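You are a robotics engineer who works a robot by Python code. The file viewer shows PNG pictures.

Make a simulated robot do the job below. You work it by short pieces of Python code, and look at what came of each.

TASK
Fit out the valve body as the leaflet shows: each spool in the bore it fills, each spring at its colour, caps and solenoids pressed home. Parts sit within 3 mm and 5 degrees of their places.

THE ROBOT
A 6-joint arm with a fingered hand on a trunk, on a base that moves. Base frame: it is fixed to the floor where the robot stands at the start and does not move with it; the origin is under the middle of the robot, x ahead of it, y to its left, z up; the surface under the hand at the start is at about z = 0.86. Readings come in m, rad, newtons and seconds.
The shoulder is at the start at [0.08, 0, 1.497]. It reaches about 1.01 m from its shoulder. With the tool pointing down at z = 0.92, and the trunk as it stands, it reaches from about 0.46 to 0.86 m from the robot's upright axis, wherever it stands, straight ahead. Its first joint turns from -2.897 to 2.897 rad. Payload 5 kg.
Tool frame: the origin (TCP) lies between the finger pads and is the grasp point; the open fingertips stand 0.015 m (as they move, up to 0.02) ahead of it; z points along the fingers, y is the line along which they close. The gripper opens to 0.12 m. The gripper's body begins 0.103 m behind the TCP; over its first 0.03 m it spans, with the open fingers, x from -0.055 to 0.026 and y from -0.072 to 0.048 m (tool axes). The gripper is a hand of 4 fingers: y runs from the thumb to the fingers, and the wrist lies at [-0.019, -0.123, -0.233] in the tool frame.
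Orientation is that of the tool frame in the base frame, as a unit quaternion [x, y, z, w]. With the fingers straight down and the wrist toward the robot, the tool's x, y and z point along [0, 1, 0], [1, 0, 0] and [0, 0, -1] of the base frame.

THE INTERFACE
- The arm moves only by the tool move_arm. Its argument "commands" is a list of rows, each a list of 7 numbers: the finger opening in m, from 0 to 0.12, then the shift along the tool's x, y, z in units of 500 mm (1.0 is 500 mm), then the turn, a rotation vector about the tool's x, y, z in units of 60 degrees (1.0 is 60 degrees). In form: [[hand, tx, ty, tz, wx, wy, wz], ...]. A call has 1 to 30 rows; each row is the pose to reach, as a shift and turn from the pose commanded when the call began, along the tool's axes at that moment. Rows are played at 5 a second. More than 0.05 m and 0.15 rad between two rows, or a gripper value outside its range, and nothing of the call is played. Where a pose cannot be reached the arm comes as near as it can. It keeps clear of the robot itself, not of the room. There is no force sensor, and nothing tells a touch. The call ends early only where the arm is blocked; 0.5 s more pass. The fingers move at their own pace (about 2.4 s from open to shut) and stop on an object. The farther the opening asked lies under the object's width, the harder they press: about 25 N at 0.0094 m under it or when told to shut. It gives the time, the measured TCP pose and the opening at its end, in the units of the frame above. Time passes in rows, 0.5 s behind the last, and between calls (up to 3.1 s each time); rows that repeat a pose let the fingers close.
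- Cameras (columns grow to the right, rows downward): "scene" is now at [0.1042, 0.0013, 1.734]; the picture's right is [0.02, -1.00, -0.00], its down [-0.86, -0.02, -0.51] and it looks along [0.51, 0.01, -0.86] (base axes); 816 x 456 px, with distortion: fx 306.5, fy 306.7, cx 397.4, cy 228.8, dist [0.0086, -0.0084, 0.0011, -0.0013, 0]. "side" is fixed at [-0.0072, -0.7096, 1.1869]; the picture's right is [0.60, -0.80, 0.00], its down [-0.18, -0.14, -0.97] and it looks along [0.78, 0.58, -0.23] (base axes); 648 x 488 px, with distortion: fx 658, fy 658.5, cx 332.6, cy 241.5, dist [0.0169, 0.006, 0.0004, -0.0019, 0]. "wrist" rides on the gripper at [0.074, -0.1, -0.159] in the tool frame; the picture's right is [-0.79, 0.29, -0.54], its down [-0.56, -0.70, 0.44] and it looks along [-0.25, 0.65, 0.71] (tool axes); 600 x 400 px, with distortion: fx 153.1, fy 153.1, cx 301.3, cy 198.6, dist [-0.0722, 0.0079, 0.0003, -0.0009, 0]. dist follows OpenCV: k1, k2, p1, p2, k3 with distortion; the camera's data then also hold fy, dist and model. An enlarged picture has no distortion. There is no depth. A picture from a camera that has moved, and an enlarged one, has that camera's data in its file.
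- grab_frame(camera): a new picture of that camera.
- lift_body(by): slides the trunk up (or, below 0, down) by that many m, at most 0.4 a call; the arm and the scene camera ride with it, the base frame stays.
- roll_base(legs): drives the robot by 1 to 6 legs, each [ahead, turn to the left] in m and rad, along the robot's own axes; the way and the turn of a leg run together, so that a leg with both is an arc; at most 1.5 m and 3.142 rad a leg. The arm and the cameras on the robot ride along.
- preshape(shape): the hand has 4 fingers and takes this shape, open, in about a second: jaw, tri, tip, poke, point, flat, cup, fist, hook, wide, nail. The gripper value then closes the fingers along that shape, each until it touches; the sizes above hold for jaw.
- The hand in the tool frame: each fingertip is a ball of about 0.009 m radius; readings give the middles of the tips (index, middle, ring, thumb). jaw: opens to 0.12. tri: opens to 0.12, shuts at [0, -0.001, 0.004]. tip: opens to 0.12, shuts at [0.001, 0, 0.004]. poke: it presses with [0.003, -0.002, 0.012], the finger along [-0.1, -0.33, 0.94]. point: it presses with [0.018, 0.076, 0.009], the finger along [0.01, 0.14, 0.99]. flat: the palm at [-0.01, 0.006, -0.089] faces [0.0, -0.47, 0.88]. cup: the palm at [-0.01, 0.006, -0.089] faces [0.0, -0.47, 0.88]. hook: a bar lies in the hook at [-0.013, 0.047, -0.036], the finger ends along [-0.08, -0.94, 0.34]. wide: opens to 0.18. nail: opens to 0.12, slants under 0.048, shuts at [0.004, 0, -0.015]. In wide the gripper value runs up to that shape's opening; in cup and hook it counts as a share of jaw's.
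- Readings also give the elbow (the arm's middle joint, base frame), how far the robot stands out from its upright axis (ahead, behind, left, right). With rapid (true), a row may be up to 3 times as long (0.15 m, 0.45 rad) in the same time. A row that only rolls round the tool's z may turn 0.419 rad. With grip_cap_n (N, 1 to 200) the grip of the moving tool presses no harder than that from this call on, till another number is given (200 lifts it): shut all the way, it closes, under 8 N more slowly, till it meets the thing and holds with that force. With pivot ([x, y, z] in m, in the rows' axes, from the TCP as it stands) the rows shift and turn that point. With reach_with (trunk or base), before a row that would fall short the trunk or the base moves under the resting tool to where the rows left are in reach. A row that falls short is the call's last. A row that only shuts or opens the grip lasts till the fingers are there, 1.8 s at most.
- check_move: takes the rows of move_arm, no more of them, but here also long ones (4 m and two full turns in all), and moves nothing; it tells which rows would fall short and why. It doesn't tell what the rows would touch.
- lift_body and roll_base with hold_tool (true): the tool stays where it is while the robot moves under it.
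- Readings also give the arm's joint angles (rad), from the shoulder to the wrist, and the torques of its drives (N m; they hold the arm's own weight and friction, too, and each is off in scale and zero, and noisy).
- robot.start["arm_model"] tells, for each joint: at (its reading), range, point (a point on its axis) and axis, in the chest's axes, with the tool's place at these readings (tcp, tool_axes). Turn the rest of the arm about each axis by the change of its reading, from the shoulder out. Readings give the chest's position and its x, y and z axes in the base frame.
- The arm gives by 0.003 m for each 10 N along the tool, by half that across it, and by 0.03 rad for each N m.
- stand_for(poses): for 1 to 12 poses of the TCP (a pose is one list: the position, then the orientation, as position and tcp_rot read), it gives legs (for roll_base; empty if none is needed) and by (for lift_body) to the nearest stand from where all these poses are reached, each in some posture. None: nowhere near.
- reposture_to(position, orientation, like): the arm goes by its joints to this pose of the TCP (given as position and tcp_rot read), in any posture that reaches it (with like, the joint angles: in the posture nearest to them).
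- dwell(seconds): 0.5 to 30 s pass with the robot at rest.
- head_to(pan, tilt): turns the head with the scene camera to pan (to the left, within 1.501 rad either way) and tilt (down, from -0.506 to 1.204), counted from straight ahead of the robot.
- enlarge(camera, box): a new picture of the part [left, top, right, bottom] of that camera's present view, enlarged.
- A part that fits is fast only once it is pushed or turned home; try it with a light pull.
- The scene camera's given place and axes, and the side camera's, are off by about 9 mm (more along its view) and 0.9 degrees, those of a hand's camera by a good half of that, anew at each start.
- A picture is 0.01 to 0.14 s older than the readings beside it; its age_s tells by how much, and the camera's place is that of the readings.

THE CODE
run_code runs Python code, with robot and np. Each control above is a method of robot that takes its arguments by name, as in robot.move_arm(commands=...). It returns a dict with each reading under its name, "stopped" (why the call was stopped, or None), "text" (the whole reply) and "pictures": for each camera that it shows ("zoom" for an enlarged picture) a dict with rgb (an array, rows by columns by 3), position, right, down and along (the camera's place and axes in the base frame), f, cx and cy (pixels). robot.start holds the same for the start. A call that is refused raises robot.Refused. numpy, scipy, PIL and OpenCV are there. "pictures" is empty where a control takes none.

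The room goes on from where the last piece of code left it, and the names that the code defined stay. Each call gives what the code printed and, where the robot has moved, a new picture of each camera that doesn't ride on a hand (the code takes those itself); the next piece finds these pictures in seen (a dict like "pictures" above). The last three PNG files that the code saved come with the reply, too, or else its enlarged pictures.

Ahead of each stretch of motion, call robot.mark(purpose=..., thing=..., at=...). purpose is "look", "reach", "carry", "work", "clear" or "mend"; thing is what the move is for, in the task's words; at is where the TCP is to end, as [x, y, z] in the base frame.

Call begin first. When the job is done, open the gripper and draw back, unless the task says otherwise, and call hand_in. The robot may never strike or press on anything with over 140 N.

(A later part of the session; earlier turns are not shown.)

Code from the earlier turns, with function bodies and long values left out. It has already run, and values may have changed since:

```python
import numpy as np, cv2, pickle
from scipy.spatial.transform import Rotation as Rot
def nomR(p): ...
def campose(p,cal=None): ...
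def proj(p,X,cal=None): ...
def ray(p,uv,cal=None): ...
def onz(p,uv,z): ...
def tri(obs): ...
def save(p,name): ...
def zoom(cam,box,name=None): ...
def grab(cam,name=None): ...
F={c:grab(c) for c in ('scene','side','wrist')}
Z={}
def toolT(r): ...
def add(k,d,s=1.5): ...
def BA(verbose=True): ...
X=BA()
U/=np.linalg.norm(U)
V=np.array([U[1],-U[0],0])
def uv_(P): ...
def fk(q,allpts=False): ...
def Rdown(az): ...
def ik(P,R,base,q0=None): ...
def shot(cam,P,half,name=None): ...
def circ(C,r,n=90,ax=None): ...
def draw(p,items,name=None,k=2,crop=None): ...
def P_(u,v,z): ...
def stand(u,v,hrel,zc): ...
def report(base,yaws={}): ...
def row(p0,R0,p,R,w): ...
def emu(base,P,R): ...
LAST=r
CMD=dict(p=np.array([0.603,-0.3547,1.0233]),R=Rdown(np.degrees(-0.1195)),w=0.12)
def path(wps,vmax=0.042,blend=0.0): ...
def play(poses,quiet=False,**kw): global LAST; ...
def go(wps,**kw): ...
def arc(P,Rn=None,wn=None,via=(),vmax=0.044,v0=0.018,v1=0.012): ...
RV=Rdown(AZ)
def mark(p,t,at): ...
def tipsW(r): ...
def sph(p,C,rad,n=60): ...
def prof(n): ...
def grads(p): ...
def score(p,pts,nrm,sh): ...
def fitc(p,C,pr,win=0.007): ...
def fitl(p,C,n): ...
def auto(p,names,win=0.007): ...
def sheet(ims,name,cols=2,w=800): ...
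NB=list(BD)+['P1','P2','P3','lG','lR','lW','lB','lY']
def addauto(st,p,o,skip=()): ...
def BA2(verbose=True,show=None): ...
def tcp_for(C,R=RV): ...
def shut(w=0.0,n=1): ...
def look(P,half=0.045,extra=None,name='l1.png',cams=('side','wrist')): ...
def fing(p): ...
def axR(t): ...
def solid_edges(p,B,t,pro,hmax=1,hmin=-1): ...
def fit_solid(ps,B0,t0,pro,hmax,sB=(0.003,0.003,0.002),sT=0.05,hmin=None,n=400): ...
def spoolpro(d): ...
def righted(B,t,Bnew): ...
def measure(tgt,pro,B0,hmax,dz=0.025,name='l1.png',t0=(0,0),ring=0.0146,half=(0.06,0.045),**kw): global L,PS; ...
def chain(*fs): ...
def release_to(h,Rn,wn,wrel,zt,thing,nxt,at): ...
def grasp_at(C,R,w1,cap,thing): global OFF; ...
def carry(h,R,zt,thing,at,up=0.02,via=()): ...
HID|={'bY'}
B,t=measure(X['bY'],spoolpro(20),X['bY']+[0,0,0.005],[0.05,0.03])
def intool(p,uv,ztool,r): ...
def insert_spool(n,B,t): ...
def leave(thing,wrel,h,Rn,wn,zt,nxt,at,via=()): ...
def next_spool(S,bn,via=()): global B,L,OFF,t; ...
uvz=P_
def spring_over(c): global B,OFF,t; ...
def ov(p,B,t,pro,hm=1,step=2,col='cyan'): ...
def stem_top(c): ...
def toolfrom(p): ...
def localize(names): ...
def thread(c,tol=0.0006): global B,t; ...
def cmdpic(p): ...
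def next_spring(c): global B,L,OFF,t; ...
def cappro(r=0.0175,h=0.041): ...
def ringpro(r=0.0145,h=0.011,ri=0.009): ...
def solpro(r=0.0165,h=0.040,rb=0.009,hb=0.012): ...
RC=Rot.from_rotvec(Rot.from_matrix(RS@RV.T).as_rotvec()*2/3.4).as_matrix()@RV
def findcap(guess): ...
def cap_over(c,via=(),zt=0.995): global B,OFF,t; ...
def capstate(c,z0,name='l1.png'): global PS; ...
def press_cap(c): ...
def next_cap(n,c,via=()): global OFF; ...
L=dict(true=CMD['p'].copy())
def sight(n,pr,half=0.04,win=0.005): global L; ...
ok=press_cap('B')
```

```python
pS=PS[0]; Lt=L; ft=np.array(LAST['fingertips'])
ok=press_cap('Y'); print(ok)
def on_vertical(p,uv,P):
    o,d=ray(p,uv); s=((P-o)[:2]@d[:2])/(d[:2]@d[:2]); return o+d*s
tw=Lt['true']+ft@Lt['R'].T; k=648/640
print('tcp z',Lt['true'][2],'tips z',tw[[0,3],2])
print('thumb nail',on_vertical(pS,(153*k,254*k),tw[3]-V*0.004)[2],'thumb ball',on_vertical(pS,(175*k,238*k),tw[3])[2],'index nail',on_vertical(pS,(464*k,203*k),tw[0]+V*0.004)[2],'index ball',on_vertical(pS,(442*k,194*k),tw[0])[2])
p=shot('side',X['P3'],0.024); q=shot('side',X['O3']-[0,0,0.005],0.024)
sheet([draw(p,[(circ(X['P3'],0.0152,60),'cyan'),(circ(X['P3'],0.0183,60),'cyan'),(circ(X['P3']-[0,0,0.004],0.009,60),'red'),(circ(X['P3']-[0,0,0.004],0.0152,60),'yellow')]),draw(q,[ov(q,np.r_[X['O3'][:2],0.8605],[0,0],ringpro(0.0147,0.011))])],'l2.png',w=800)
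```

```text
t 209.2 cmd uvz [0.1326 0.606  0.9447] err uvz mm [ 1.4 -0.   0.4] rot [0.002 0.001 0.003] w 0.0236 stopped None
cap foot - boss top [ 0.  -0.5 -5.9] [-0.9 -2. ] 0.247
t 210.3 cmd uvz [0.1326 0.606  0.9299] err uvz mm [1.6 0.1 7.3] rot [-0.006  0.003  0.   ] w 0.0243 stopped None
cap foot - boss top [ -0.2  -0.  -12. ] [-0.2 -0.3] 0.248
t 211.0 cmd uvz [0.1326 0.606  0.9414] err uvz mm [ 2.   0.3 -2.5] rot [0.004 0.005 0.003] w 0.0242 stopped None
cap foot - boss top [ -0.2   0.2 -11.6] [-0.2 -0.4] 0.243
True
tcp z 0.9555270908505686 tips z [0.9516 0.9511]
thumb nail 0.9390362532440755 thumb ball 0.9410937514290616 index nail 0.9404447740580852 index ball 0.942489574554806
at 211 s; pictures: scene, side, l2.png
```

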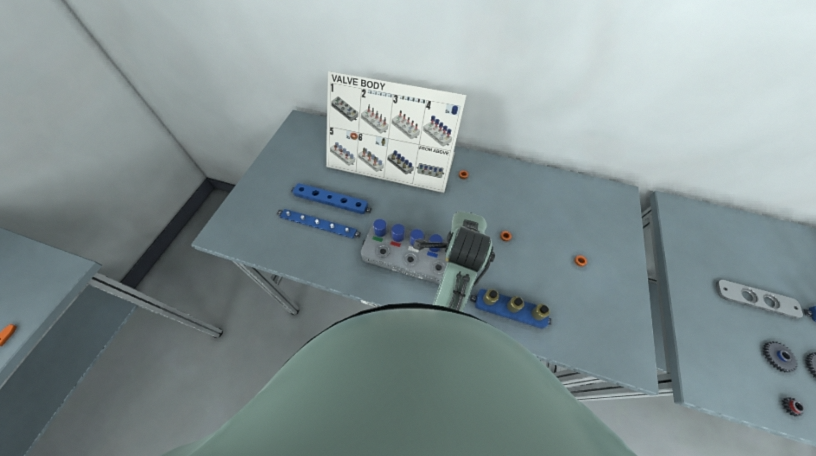

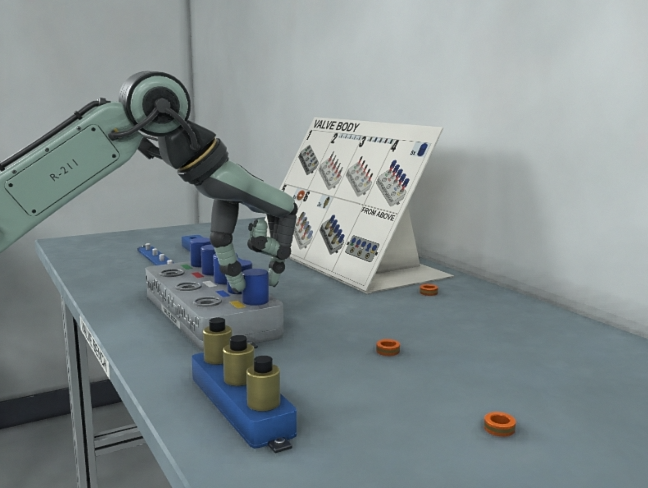

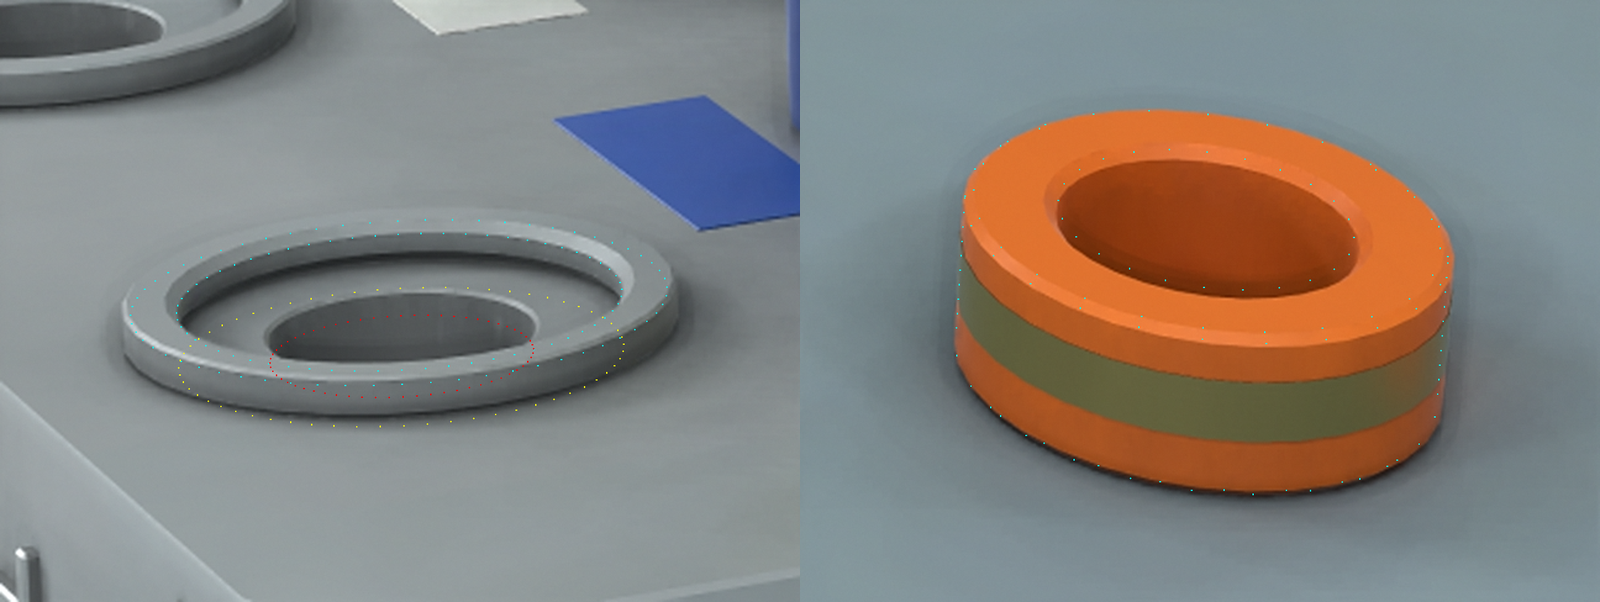

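```python
RING=[(0,0.0141),(0.0006,0.0147),(0.0104,0.0147),(0.011,0.0141),(0.011,0.0097)]
RPR=[(0,0.0097),(0,0.0141),(-0.0006,0.0147),(-0.001,0.0087)]
ZT=0.8605
for n in ('O1','O2','O3'): X[n][2]=ZT+0.011
PIN=np.array([0.001,-0.001,0.004])
OFF=uvz(0.0005,-0.0008,-0.0005); h=tcp_for(X['O2']+[0,0,0.016],RV)
leave('cap',0.046,h,RV,0.042,0.975,'seal ring',h-[0,0,0.015])
C,im=sight('O2',RPR,half=0.04)
p=shot('side',X['O2']+[0,0,0.025],0.06); print(LAST['fingertips'])
tw=CMD['p']+np.array(LAST['fingertips'])@RV.T
lines=[(np.array([CMD['p']+V*y-U*0.02+[0,0,z] for y in np.arange(-0.02,0.05,0.002)]),'yellow') for z in (0.02,0.03)]
sheet([draw(p,[(sph(p,tw[0],0.009,30),'red'),(sph(p,tw[3],0.010,30),'red'),ov(p,X['O2']-[0,0,0.011],[0,0],RING)]+lines),im],'l1.png',w=800)
```

```text
t 215.0 cmd uvz [-0.003   0.7273  0.892 ] err uvz mm [-0.4 -1.4  0.8] rot [0.    0.    0.002] w 0.0424 stopped None
O2 seen - model [0.9 1.6 0. ] 0.238
[[0.0003, 0.0296, 0.0048], [-0.0109, -0.0041, -0.0552], [-0.0328, -0.0083, -0.0647], [0.0002, -0.0311, 0.0035]]
at 215 s; pictures: scene, side, l1.png
```

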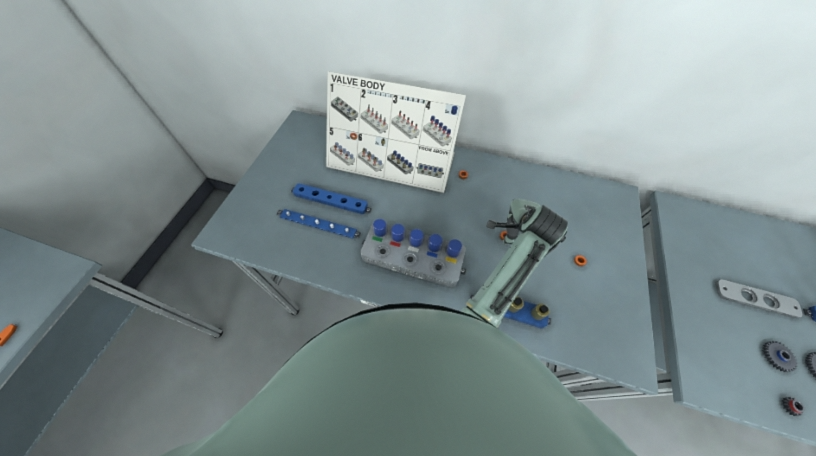

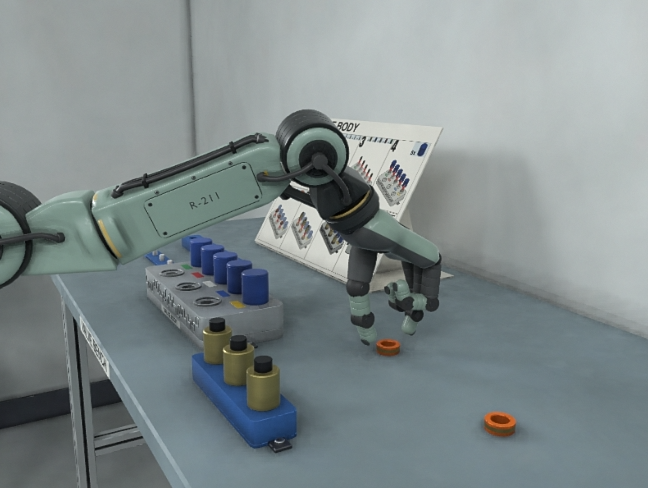

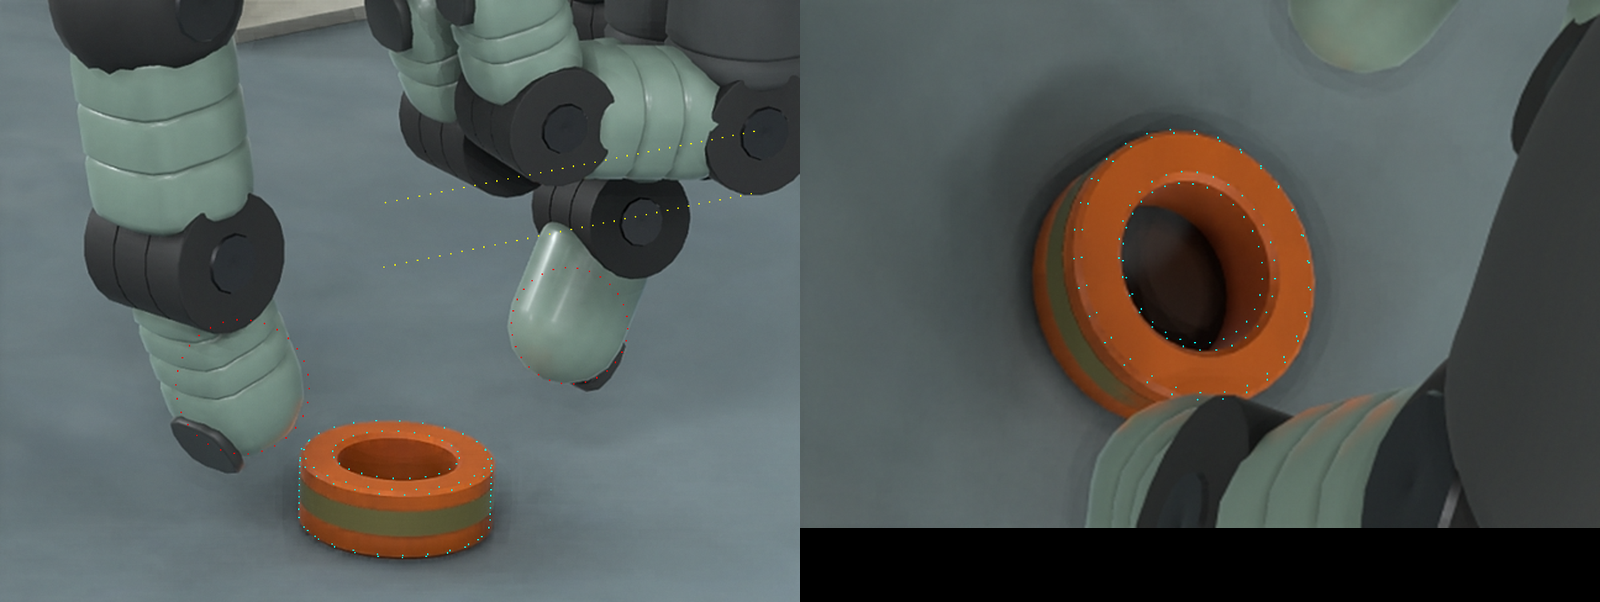

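```python
g=grasp_at(np.r_[C[:2],0.8755-0.004],RV,0.040,6,'seal ring')
p=shot('side',X['O2']+[0,0,0.02],0.06); print(LAST['fingertips'])
lines=[(np.array([CMD['p']+V*y-U*0.012+[0,0,z] for y in np.arange(-0.02,0.051,0.005)]),'yellow') for z in (0.025,)]+[(np.array([CMD['p']+V*y-U*0.04+[0,0,z] for y in np.arange(-0.02,0.051,0.005)]),'red') for z in (0.025,)]
sheet([draw(p,lines),draw(shot('wrist',X['O2'],0.045),[])],'l1.png',w=800)
```

```text
t 217.4 cmd uvz [-0.0018  0.7276  0.8755] err uvz mm [-0.1 -0.2  0.7] rot [-0.002 -0.001  0.002] w 0.0246 stopped None
[0.0012, 0.0201, 0.0047] [-0.0002, -0.0232, 0.0035] 0.0246
[[0.0012, 0.0201, 0.0047], [-0.0107, -0.005, -0.0618], [-0.0333, -0.0073, -0.0713], [-0.0002, -0.0232, 0.0035]]
at 217 s; pictures: scene, side, l1.png
```

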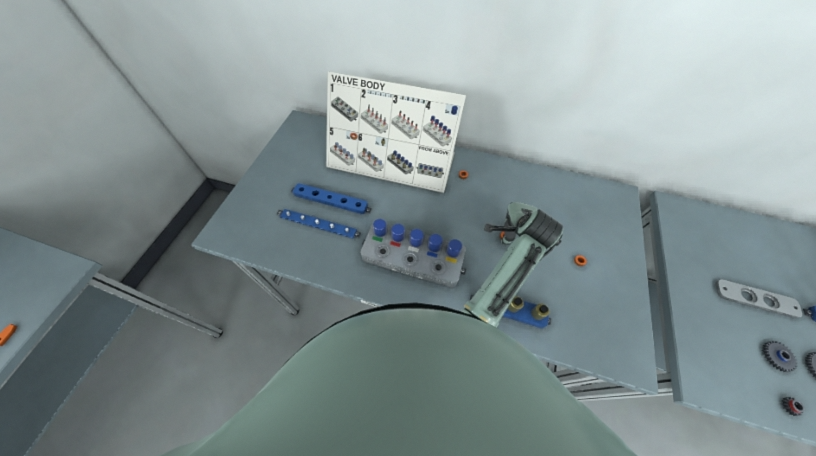

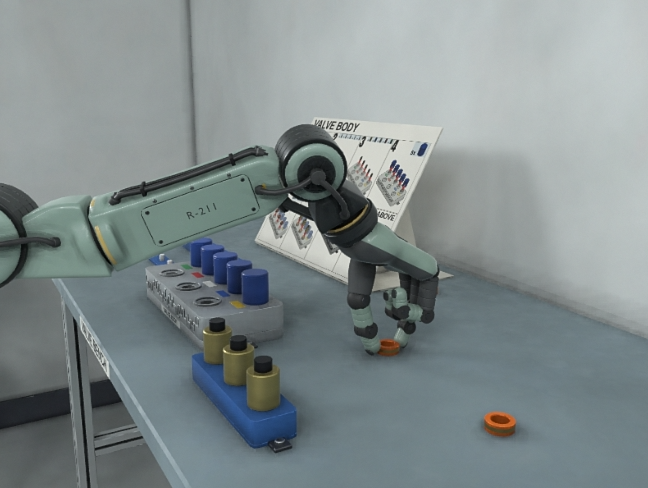

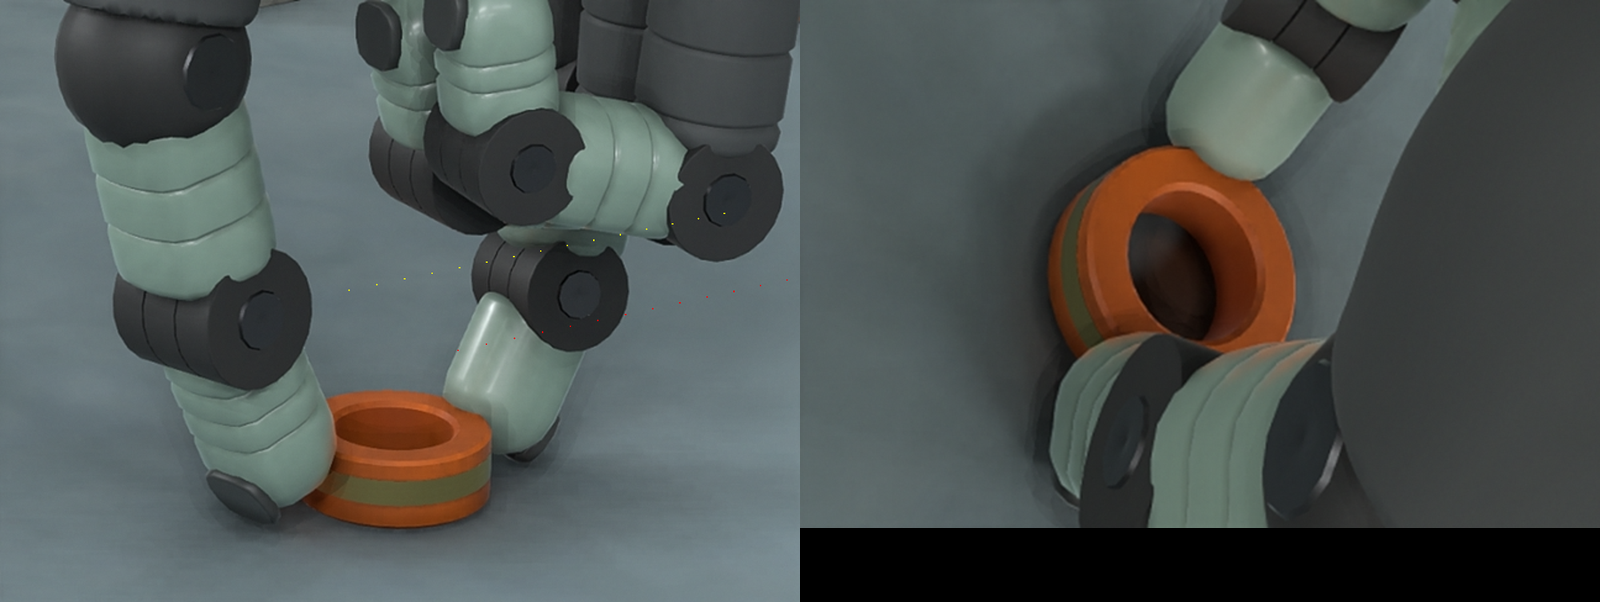

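```python
def yawed(R,deg): return Rot.from_euler('z',deg,degrees=True).as_matrix()@R
def ring_over(n,yaw,via=()):
    global OFF,B,t
    R=yawed(RV,yaw); OFF=uvz(0.0006,-0.0005,-0.0005); h=tcp_for(np.r_[X[n][:2],0.909+0.005+0.011],R)
    g=CMD['p'].copy(); zt=0.985
    ps=chain(lambda:path([(g+[0,0,0.016],None,None,0.008)]),lambda:arc(h,R,via=[np.r_[g[:2],zt]]+list(via)+[np.r_[h[:2],zt]]))
    ck=robot.check_move(commands=[row(CMD['p'],CMD['R'],*q) for q in ps[-30:]]); print(ck['text'][:200])
    assert 'every row is in reach' in ck['text']
    mark('carry','seal ring',h-[0,0,0.007]); r=play(ps); print(r['fingertips'][0],r['fingertips'][3],r['width'])
    HID.add(n)
    B,t=measure(X[n],RING,X[n]+[0,0,0.006],[1,1],dz=0.008,ring=0.0152,half=(0.04,0.04),sB=(0.002,0.002,0.0015),sT=0.05)
STATIC=NB+['K'+c for c in 'GRWBY']
for c in 'GRWBY': X['K'+c]=np.r_[X['b'+c][:2],0.9473]
_prof=prof
def prof(n): return [(0,0.0167),(-0.001,0.0177)] if n[0]=='K' else _prof(n)
ring_over('P1',-25)
```

```text
every row is in reach
fingertips at the last pose, as now bent (base frame): [[0.644, 0.069, 0.924], [0.619, 0.079, 0.991], [0.6, 0.068, 1.0], [0.614, 0.101, 0.926]]
t 221.2 cmd uvz [0.324  0.5466 0.9295] err uvz mm [-1.3  0.2  1.5] rot [0.001 0.001 0.001] w 0.0239 stopped None
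[0.0012, 0.0201, 0.0047] [0.0009, -0.0224, 0.0044] 0.0239
loc n 2 worst 2.7 true-cmd uvz mm [-1.4 -0.5  0.6] rot [1.  0.9 0.3]
foot-target uvz mm [-1.6  0.5  6.2] lean uv deg [ 0.4 -3.1] 0.427
at 221 s; pictures: scene, side, l1.png
```

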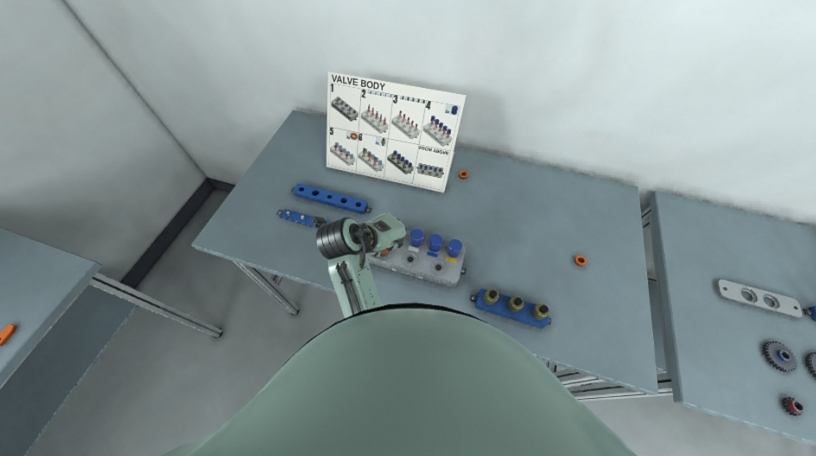

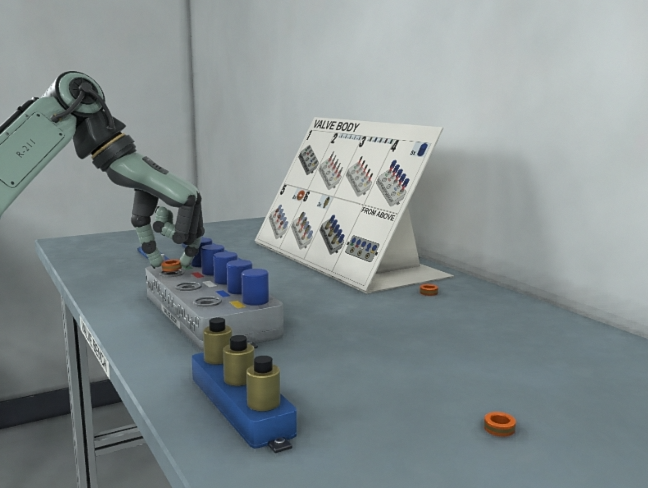

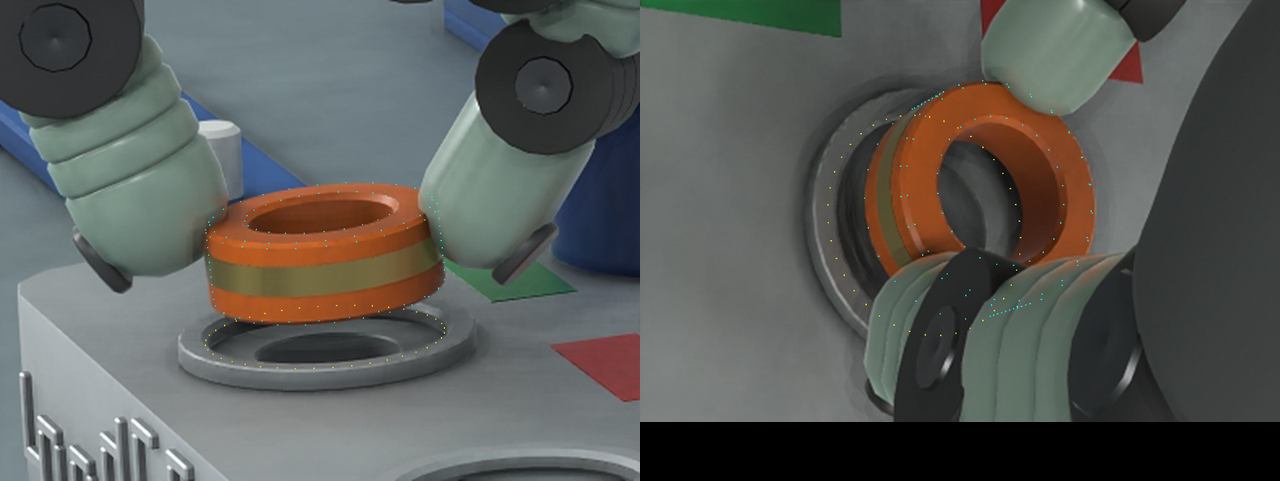

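```python
PORT=[(0,0.0186),(0.0024,0.0186),(0.003,0.018),(0.003,0.016),(0.0021,0.0151)]
def rim_fit(n):
    # side and wrist picture of the rim, foot at the body's top
    Bp,tp_,s=fit_solid(PS,np.r_[X[n][:2],0.906],[0,0],PORT[:4],[1,1],sB=(0.0007,0.0007,0.0004),sT=0.002,n=150)
    print('rim - model',np.round(uv_(Bp-np.r_[X[n][:2],0.906])*1000,1),round(s,3),'ring - rim',np.round(uv_(B-Bp)*1000,1))
    return Bp
Bp=rim_fit('P1')
sheet([draw(p,[ov(p,B,t,RING),ov(p,Bp,[0,0],PORT[:4],col='yellow',step=1)]) for p in PS],'l1.png',w=900)
```

```text
rim - model [-0.6  0.1  0.1] 0.283 ring - rim [-1.   0.4  8.1]
at 221 s; pictures: l1.png
```

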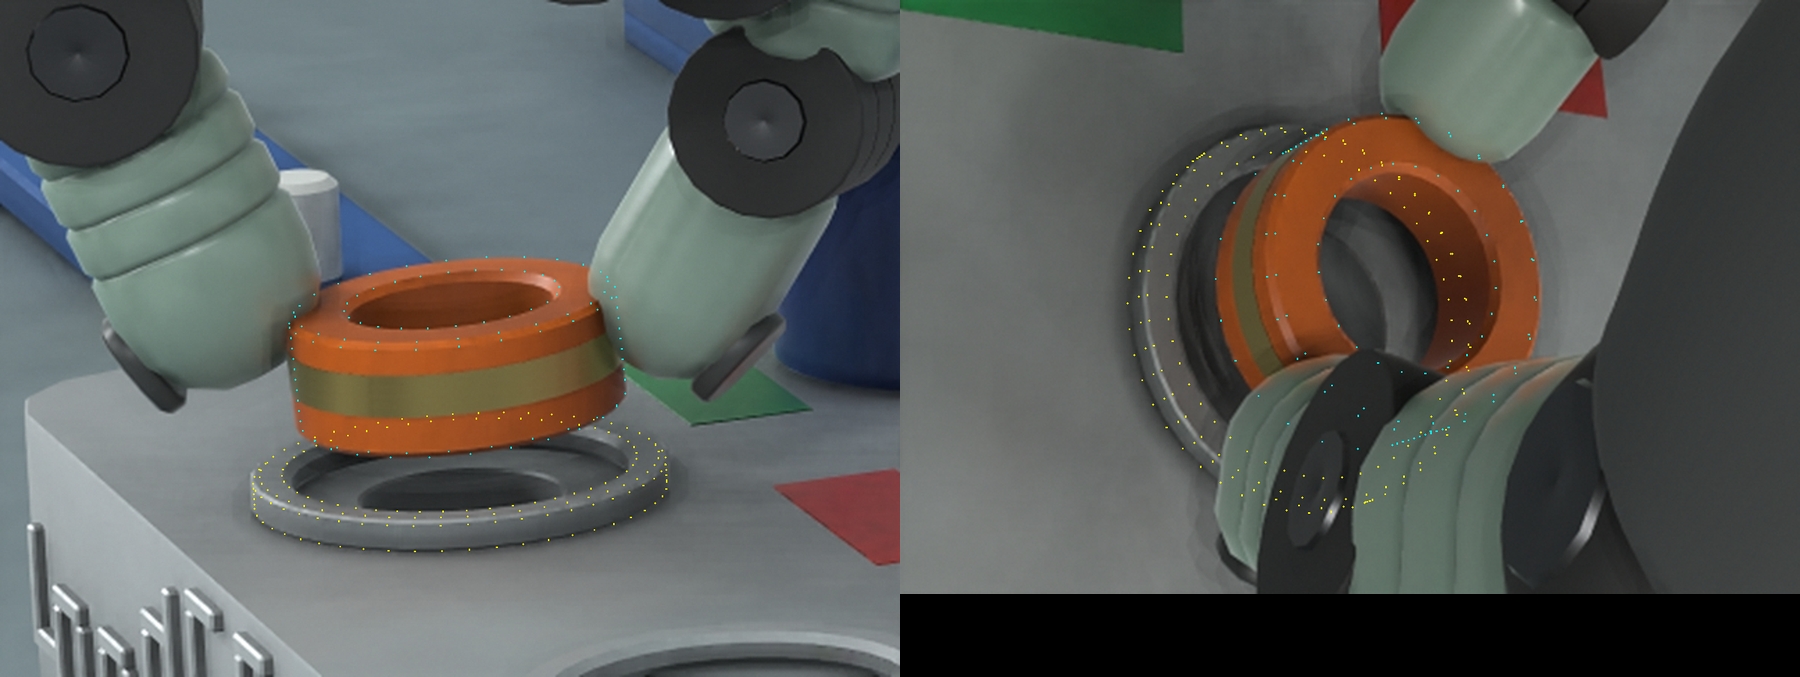

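```python
def seat_ring(n,Bp):
    global PS
    Pn,Rn=righted(B,t*0.5,Bp+[0,0,0.0045])
    r=go([(Pn,Rn,None,0.004),(Pn-[0,0,0.0045],None,None,0.0016)]); print(r['fingertips'][0],r['fingertips'][3],r['width'])
    return ringstate(n,Bp)
def ringstate(n,Bp,name='l1.png'):
    global PS,L
    L=localize(STATIC)
    PS=[shot('side',Bp+[0,0,0.01],0.04),L['corr'](shot('wrist',Bp+[0,0,0.008],0.04))]
    Bn,tn,s=fit_solid(PS,Bp+[0,0,0.0005],[0,0],RING,[1,1],hmin=[0.004,0.004],sB=(0.001,0.001,0.0015),sT=0.04,n=200)
    print('ring - seat',np.round(uv_(Bn-Bp)*1000,1),'lean',np.round(np.degrees(uv_(np.r_[tn,0]))[:2],1))
    sheet([draw(p,[ov(p,Bn,tn,RING)]) for p in PS],name,w=640); return Bn,tn
Bn,tn=seat_ring('P1',Bp)
```

```text
t 222.3 cmd uvz [0.3249 0.5466 0.9213] err uvz mm [ 1.3 -0.7  1. ] rot [ 0.001 -0.003 -0.   ] w 0.0238 stopped None
[-0.0002, 0.021, 0.0046] [0.0009, -0.0224, 0.0044] 0.0238
loc n 2 worst 2.2 true-cmd uvz mm [-0.9 -0.4  1.1] rot [ 1.3 -1.2  0. ]
ring - seat [-0.   0.8  0.8] lean [-2.8 -2.6]
at 222 s; pictures: scene, side, l1.png
```

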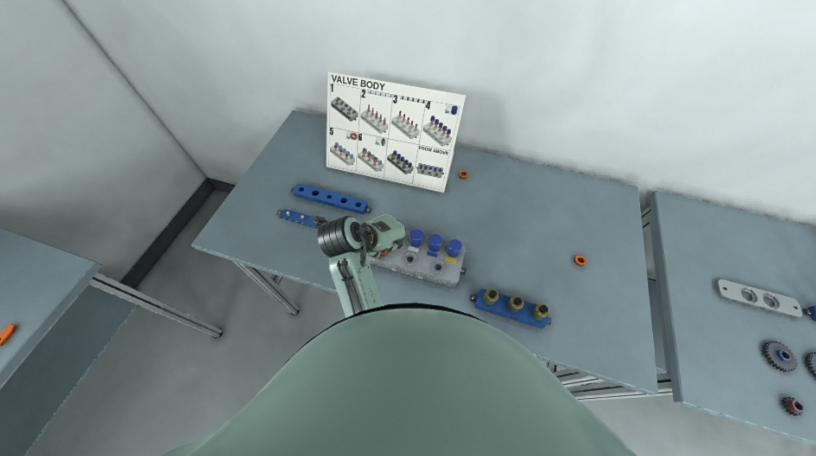

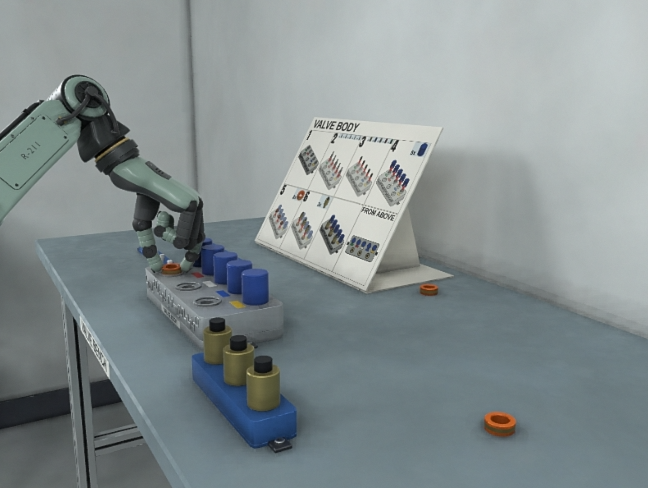

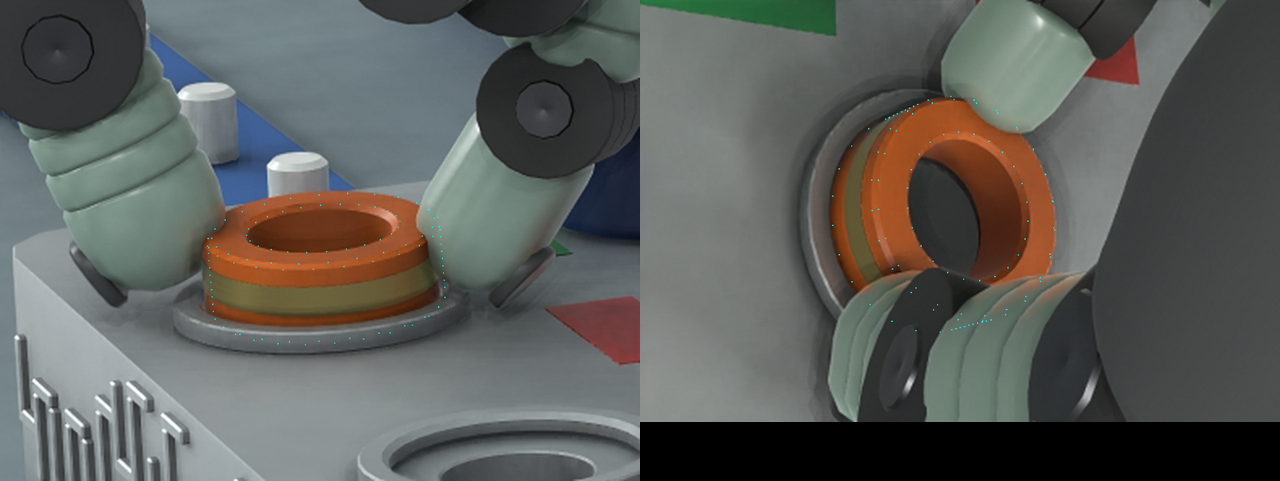

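```python
mark('clear','seal ring',CMD['p']+[0,0,0.02]); r=play(shut(0.035)); print(r['fingertips'])
Bn,tn=ringstate('P1',Bp)
```

```text
t 223.8 cmd uvz [0.3249 0.5466 0.9213] err uvz mm [ 0.7 -2.9  0.6] rot [-0.005 -0.003  0.004] w 0.0356 stopped None
[[0.0011, 0.0249, 0.0035], [-0.011, -0.0023, -0.0693], [-0.0323, -0.0047, -0.0781], [0.0006, -0.0285, 0.0037]]
loc n 2 worst 1.3 true-cmd uvz mm [ 0.7 -2.3 -0.3] rot [-5.7 -4.6  3.7]
ring - seat [ 1.3 -0.6  2. ] lean [-7.1 -2.3]
at 224 s; pictures: scene, side, l1.png
```

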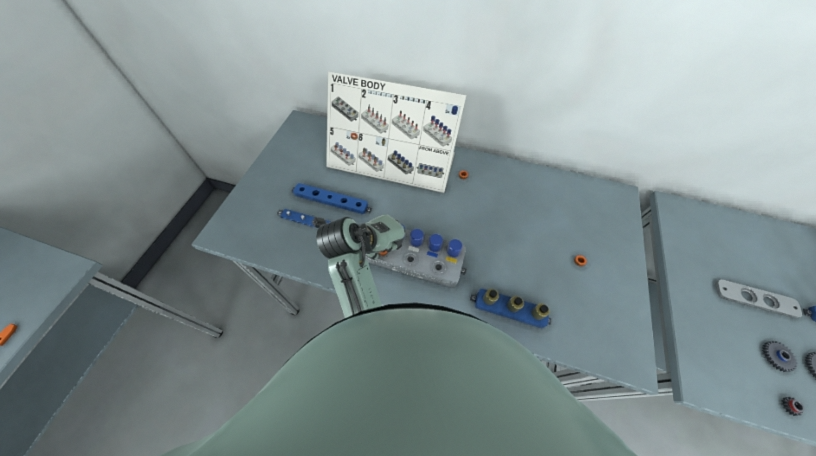

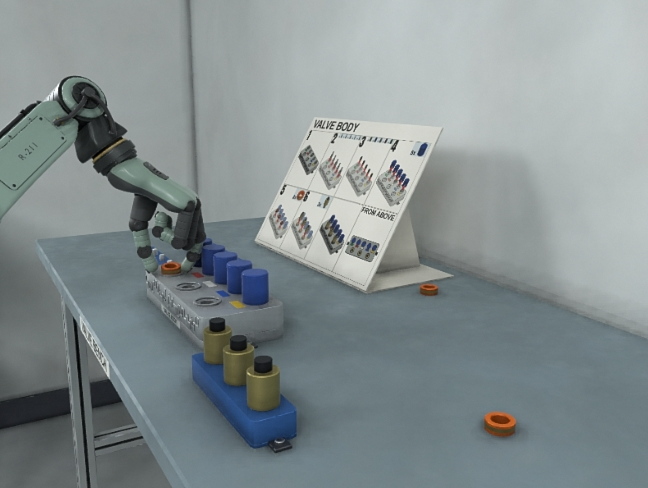

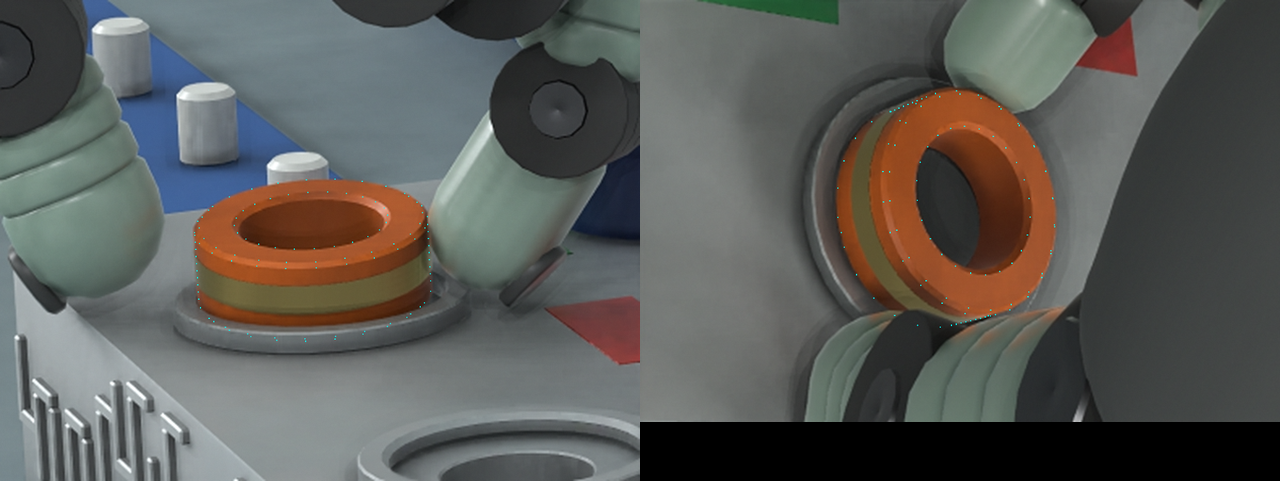

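```python
mark('mend','seal ring',CMD['p'])
p=CMD['p']+uvz(0,0,0.0012)
r=play([(p,CMD['R'],0.035),(p,CMD['R'],0.0)],grip_cap_n=5); print(r['fingertips'])
Bn,tn=ringstate('P1',Bp)
```

```text
t 225.3 cmd uvz [0.3249 0.5466 0.9225] err uvz mm [ 2.2 -0.6  0.4] rot [-0.001 -0.001  0.001] w 0.024 stopped None
[[0.0009, 0.0207, 0.0051], [-0.0112, -0.004, -0.0616], [-0.0319, -0.0079, -0.0711], [-0.0006, -0.0212, 0.003]]
loc n 2 worst 1.4 true-cmd uvz mm [ 0.1 -0.  -1.1] rot [-0.1 -3.1  1. ]
ring - seat [0.  0.3 0.1] lean [ 0.1 -0.5]
at 225 s; pictures: scene, side, l1.png
```

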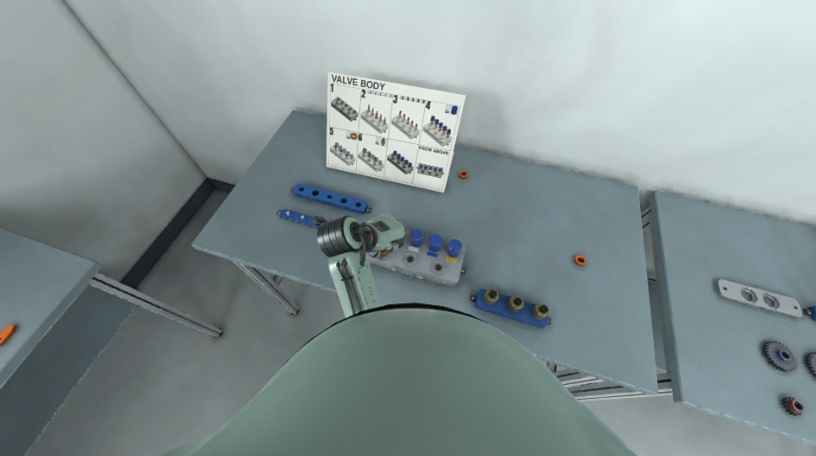

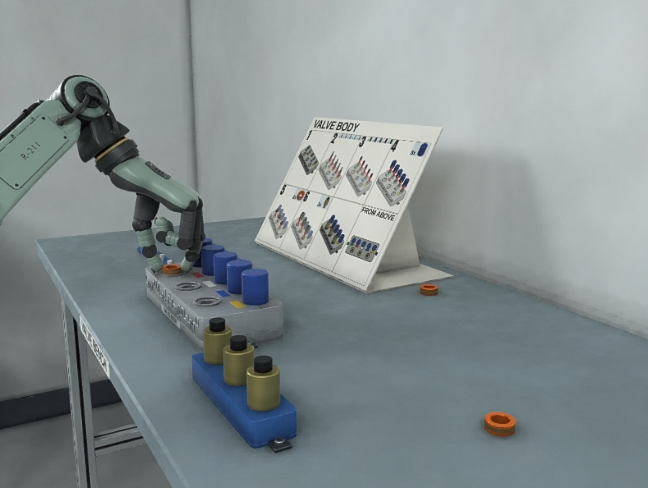

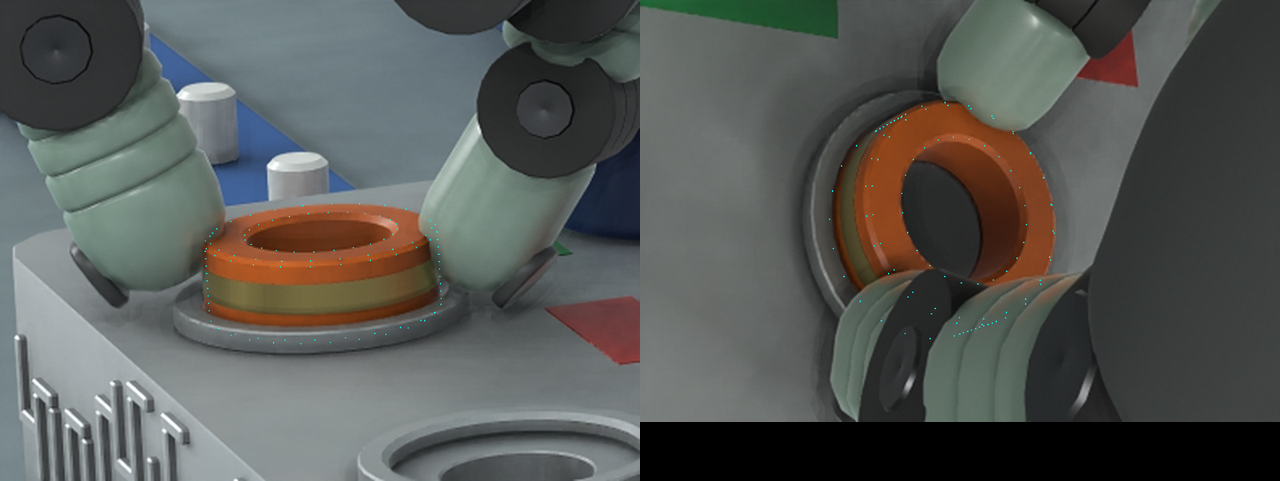

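```python
mark('clear','seal ring',CMD['p']+[0,0,0.02]); r=play([(CMD['p']+[0,0,0.0006],CMD['R'],0.035)]); print(r['fingertips'])
Bn,tn=ringstate('P1',Bp,'l2.png'); SEAT={'P1':Bn}
assert np.linalg.norm(tn)<0.04 and Bn[2]-Bp[2]<0.0008
# the leaflet's right edge, with the present calibration
Pl=tri([(Z['cl'],(533,418)),(F['side'],(365,288))])[0]; print('leaflet corner',uv_(Pl))
def reach_ring(n,R=RV,via=()):
    global OFF
    OFF=uvz(0.0003,-0.0015,-0.0008); h=tcp_for(X[n]+[0,0,0.016],R); mark('reach','seal ring',h-[0,0,0.015]); p=CMD['p'].copy()
    play(chain(lambda:path([(p+[0,0,0.018],None,None,0.009)]),lambda:arc(h,R,0.042,via=[np.r_[p[:2],0.982]]+list(via)+[np.r_[h[:2],0.94]])))
    C,im=sight(n,RPR,half=0.04)
    p=shot('side',X[n]+[0,0,0.02],0.06); tw=CMD['p']+np.array(LAST['fingertips'])@R.T
    sheet([draw(p,[(sph(p,tw[0],0.009,30),'red'),(sph(p,tw[3],0.010,30),'red'),ov(p,X[n]-[0,0,0.011],[0,0],RING)]),im],'l1.png',w=640)
    return C
C=reach_ring('O1',via=[P_(0.19,0.70,0.982),P_(0.16,0.82,0.96)])
```

```text
t 226.9 cmd uvz [0.3249 0.5466 0.9231] err uvz mm [ 2.  -0.   0.2] rot [-0.006 -0.004  0.001] w 0.0356 stopped None
[[0.002, 0.0261, 0.0039], [-0.0112, -0.004, -0.0616], [-0.0319, -0.0079, -0.0711], [-0.0011, -0.0275, 0.0035]]
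loc n 2 worst 1.8 true-cmd uvz mm [ 1.7 -2.4  0.3] rot [-5.6 -2.7  2.3]
ring - seat [-0.2 -0.5  0.1] lean [-0.2 -0.2]
leaflet corner [0.2127 0.8275 0.8714]
t 230.6 cmd uvz [0.168  0.9267 0.8923] err uvz mm [-1.2 -1.2  2.2] rot [ 0.002  0.001 -0.005] w 0.0402 stopped None
O1 seen - model [1.6 1.3 0. ] 0.243
at 231 s; pictures: scene, side, l2.png, l1.png
```

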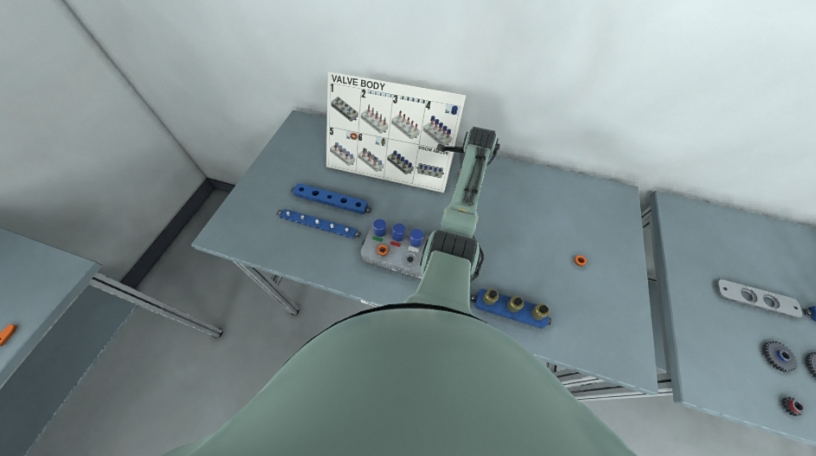

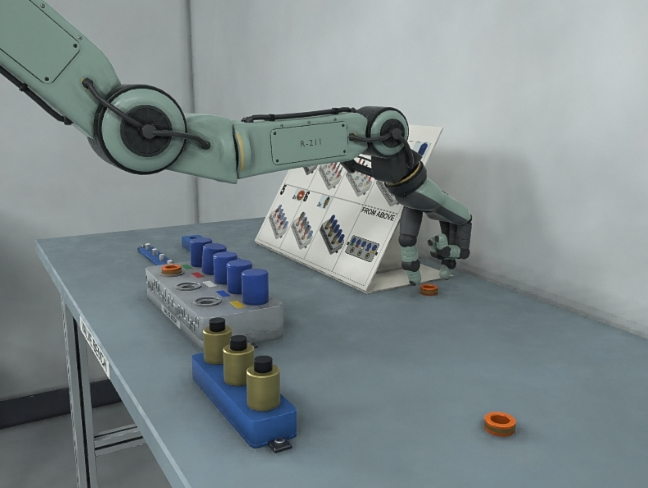

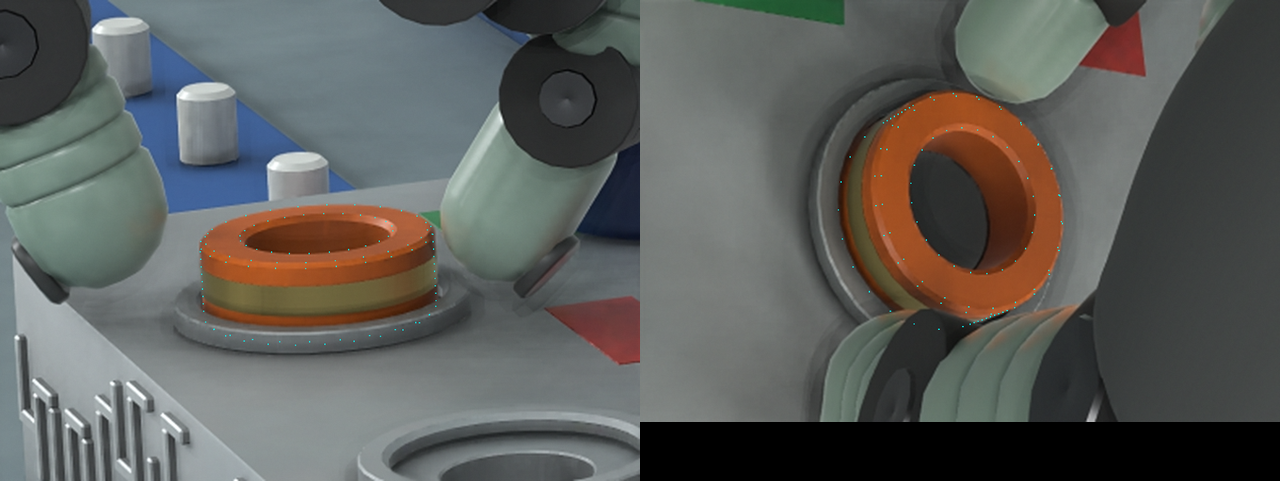

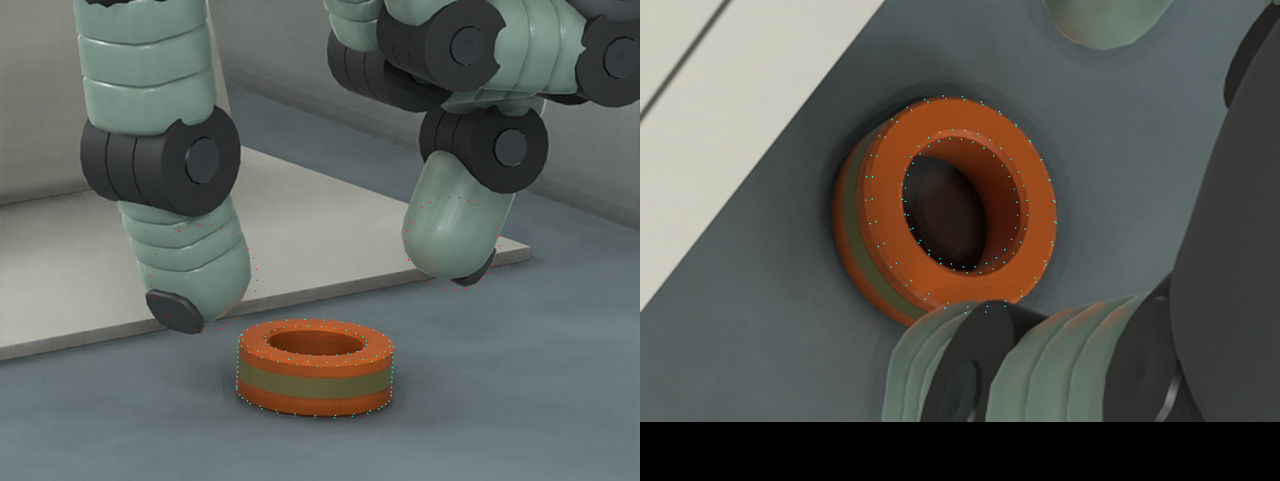

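```python
g=grasp_at(np.r_[(C+V*0.001)[:2],0.875-0.004],RV,0.040,6,'seal ring')
assert 0.02<LAST['width']<0.031
def ring_over(n,yaw,via=(),zt0=0.985):
    global OFF,B,t
    R=yawed(RV,yaw); OFF=uvz(0.0003,-0.0005,-0.0003); h=tcp_for(np.r_[X[n][:2],0.909+0.004+0.011],R)
    g=CMD['p'].copy(); zt=0.985
    ps=chain(lambda:path([(g+[0,0,0.016],None,None,0.008)]),lambda:arc(h,R,via=[np.r_[g[:2],zt0]]+list(via)+[np.r_[h[:2],zt]]))
    ck=robot.check_move(commands=[row(CMD['p'],CMD['R'],*q) for q in ps[-30:]]); print(ck['text'][:200].split('fingertips')[0])
    assert 'every row is in reach' in ck['text']
    mark('carry','seal ring',h-[0,0,0.007]); r=play(ps); print(r['fingertips'][0],r['fingertips'][3],r['width'])
    HID.add(n)
    B,t=measure(X[n],RING,X[n]+[0,0,0.005],[1,1],dz=0.008,ring=0.0152,half=(0.04,0.04),sB=(0.002,0.002,0.0015),sT=0.05)
    Bp=rim_fit(n); sheet([draw(p,[ov(p,B,t,RING),ov(p,Bp,[0,0],PORT[:4],col='yellow',step=1)]) for p in PS],'l1.png',w=800); return Bp
X['Q1']=SEAT['P1']+[0,0,0.011]; STATIC.append('Q1')
_prof2=prof
def prof(n): return RPR if n[0]=='Q' else _prof2(n)
Bp=ring_over('P2',-40,via=[P_(0.16,0.80,0.97),P_(0.18,0.70,0.985)],zt0=0.93)
```

```text
t 233.2 cmd uvz [0.1693 0.927  0.875 ] err uvz mm [-0.5 -0.4 -0.2] rot [-0.001  0.002 -0.005] w 0.0244 stopped None
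[0.0011, 0.0213, 0.0056] [-0.001, -0.0225, 0.0024] 0.0244
every row is in reach

t 236.9 cmd uvz [0.2445 0.5467 0.9283] err uvz mm [ 1.   0.6 -2.2] rot [ 0.001  0.002 -0.007] w 0.0241 stopped None
[0.0011, 0.0213, 0.0056] [-0.001, -0.0225, 0.0024] 0.0241
loc n 6 worst 8.3 true-cmd uvz mm [ 1.1 -0.6 -1.7] rot [ 0.7  1.5 -1.4]
foot-target uvz mm [-0.1  0.7  2.8] lean uv deg [ 0.1 -1.2] 0.43
rim - model [-0.3 -0.2 -0. ] 0.282 ring - rim [0.2 0.9 4.8]
at 237 s; pictures: scene, side, l1.png
```

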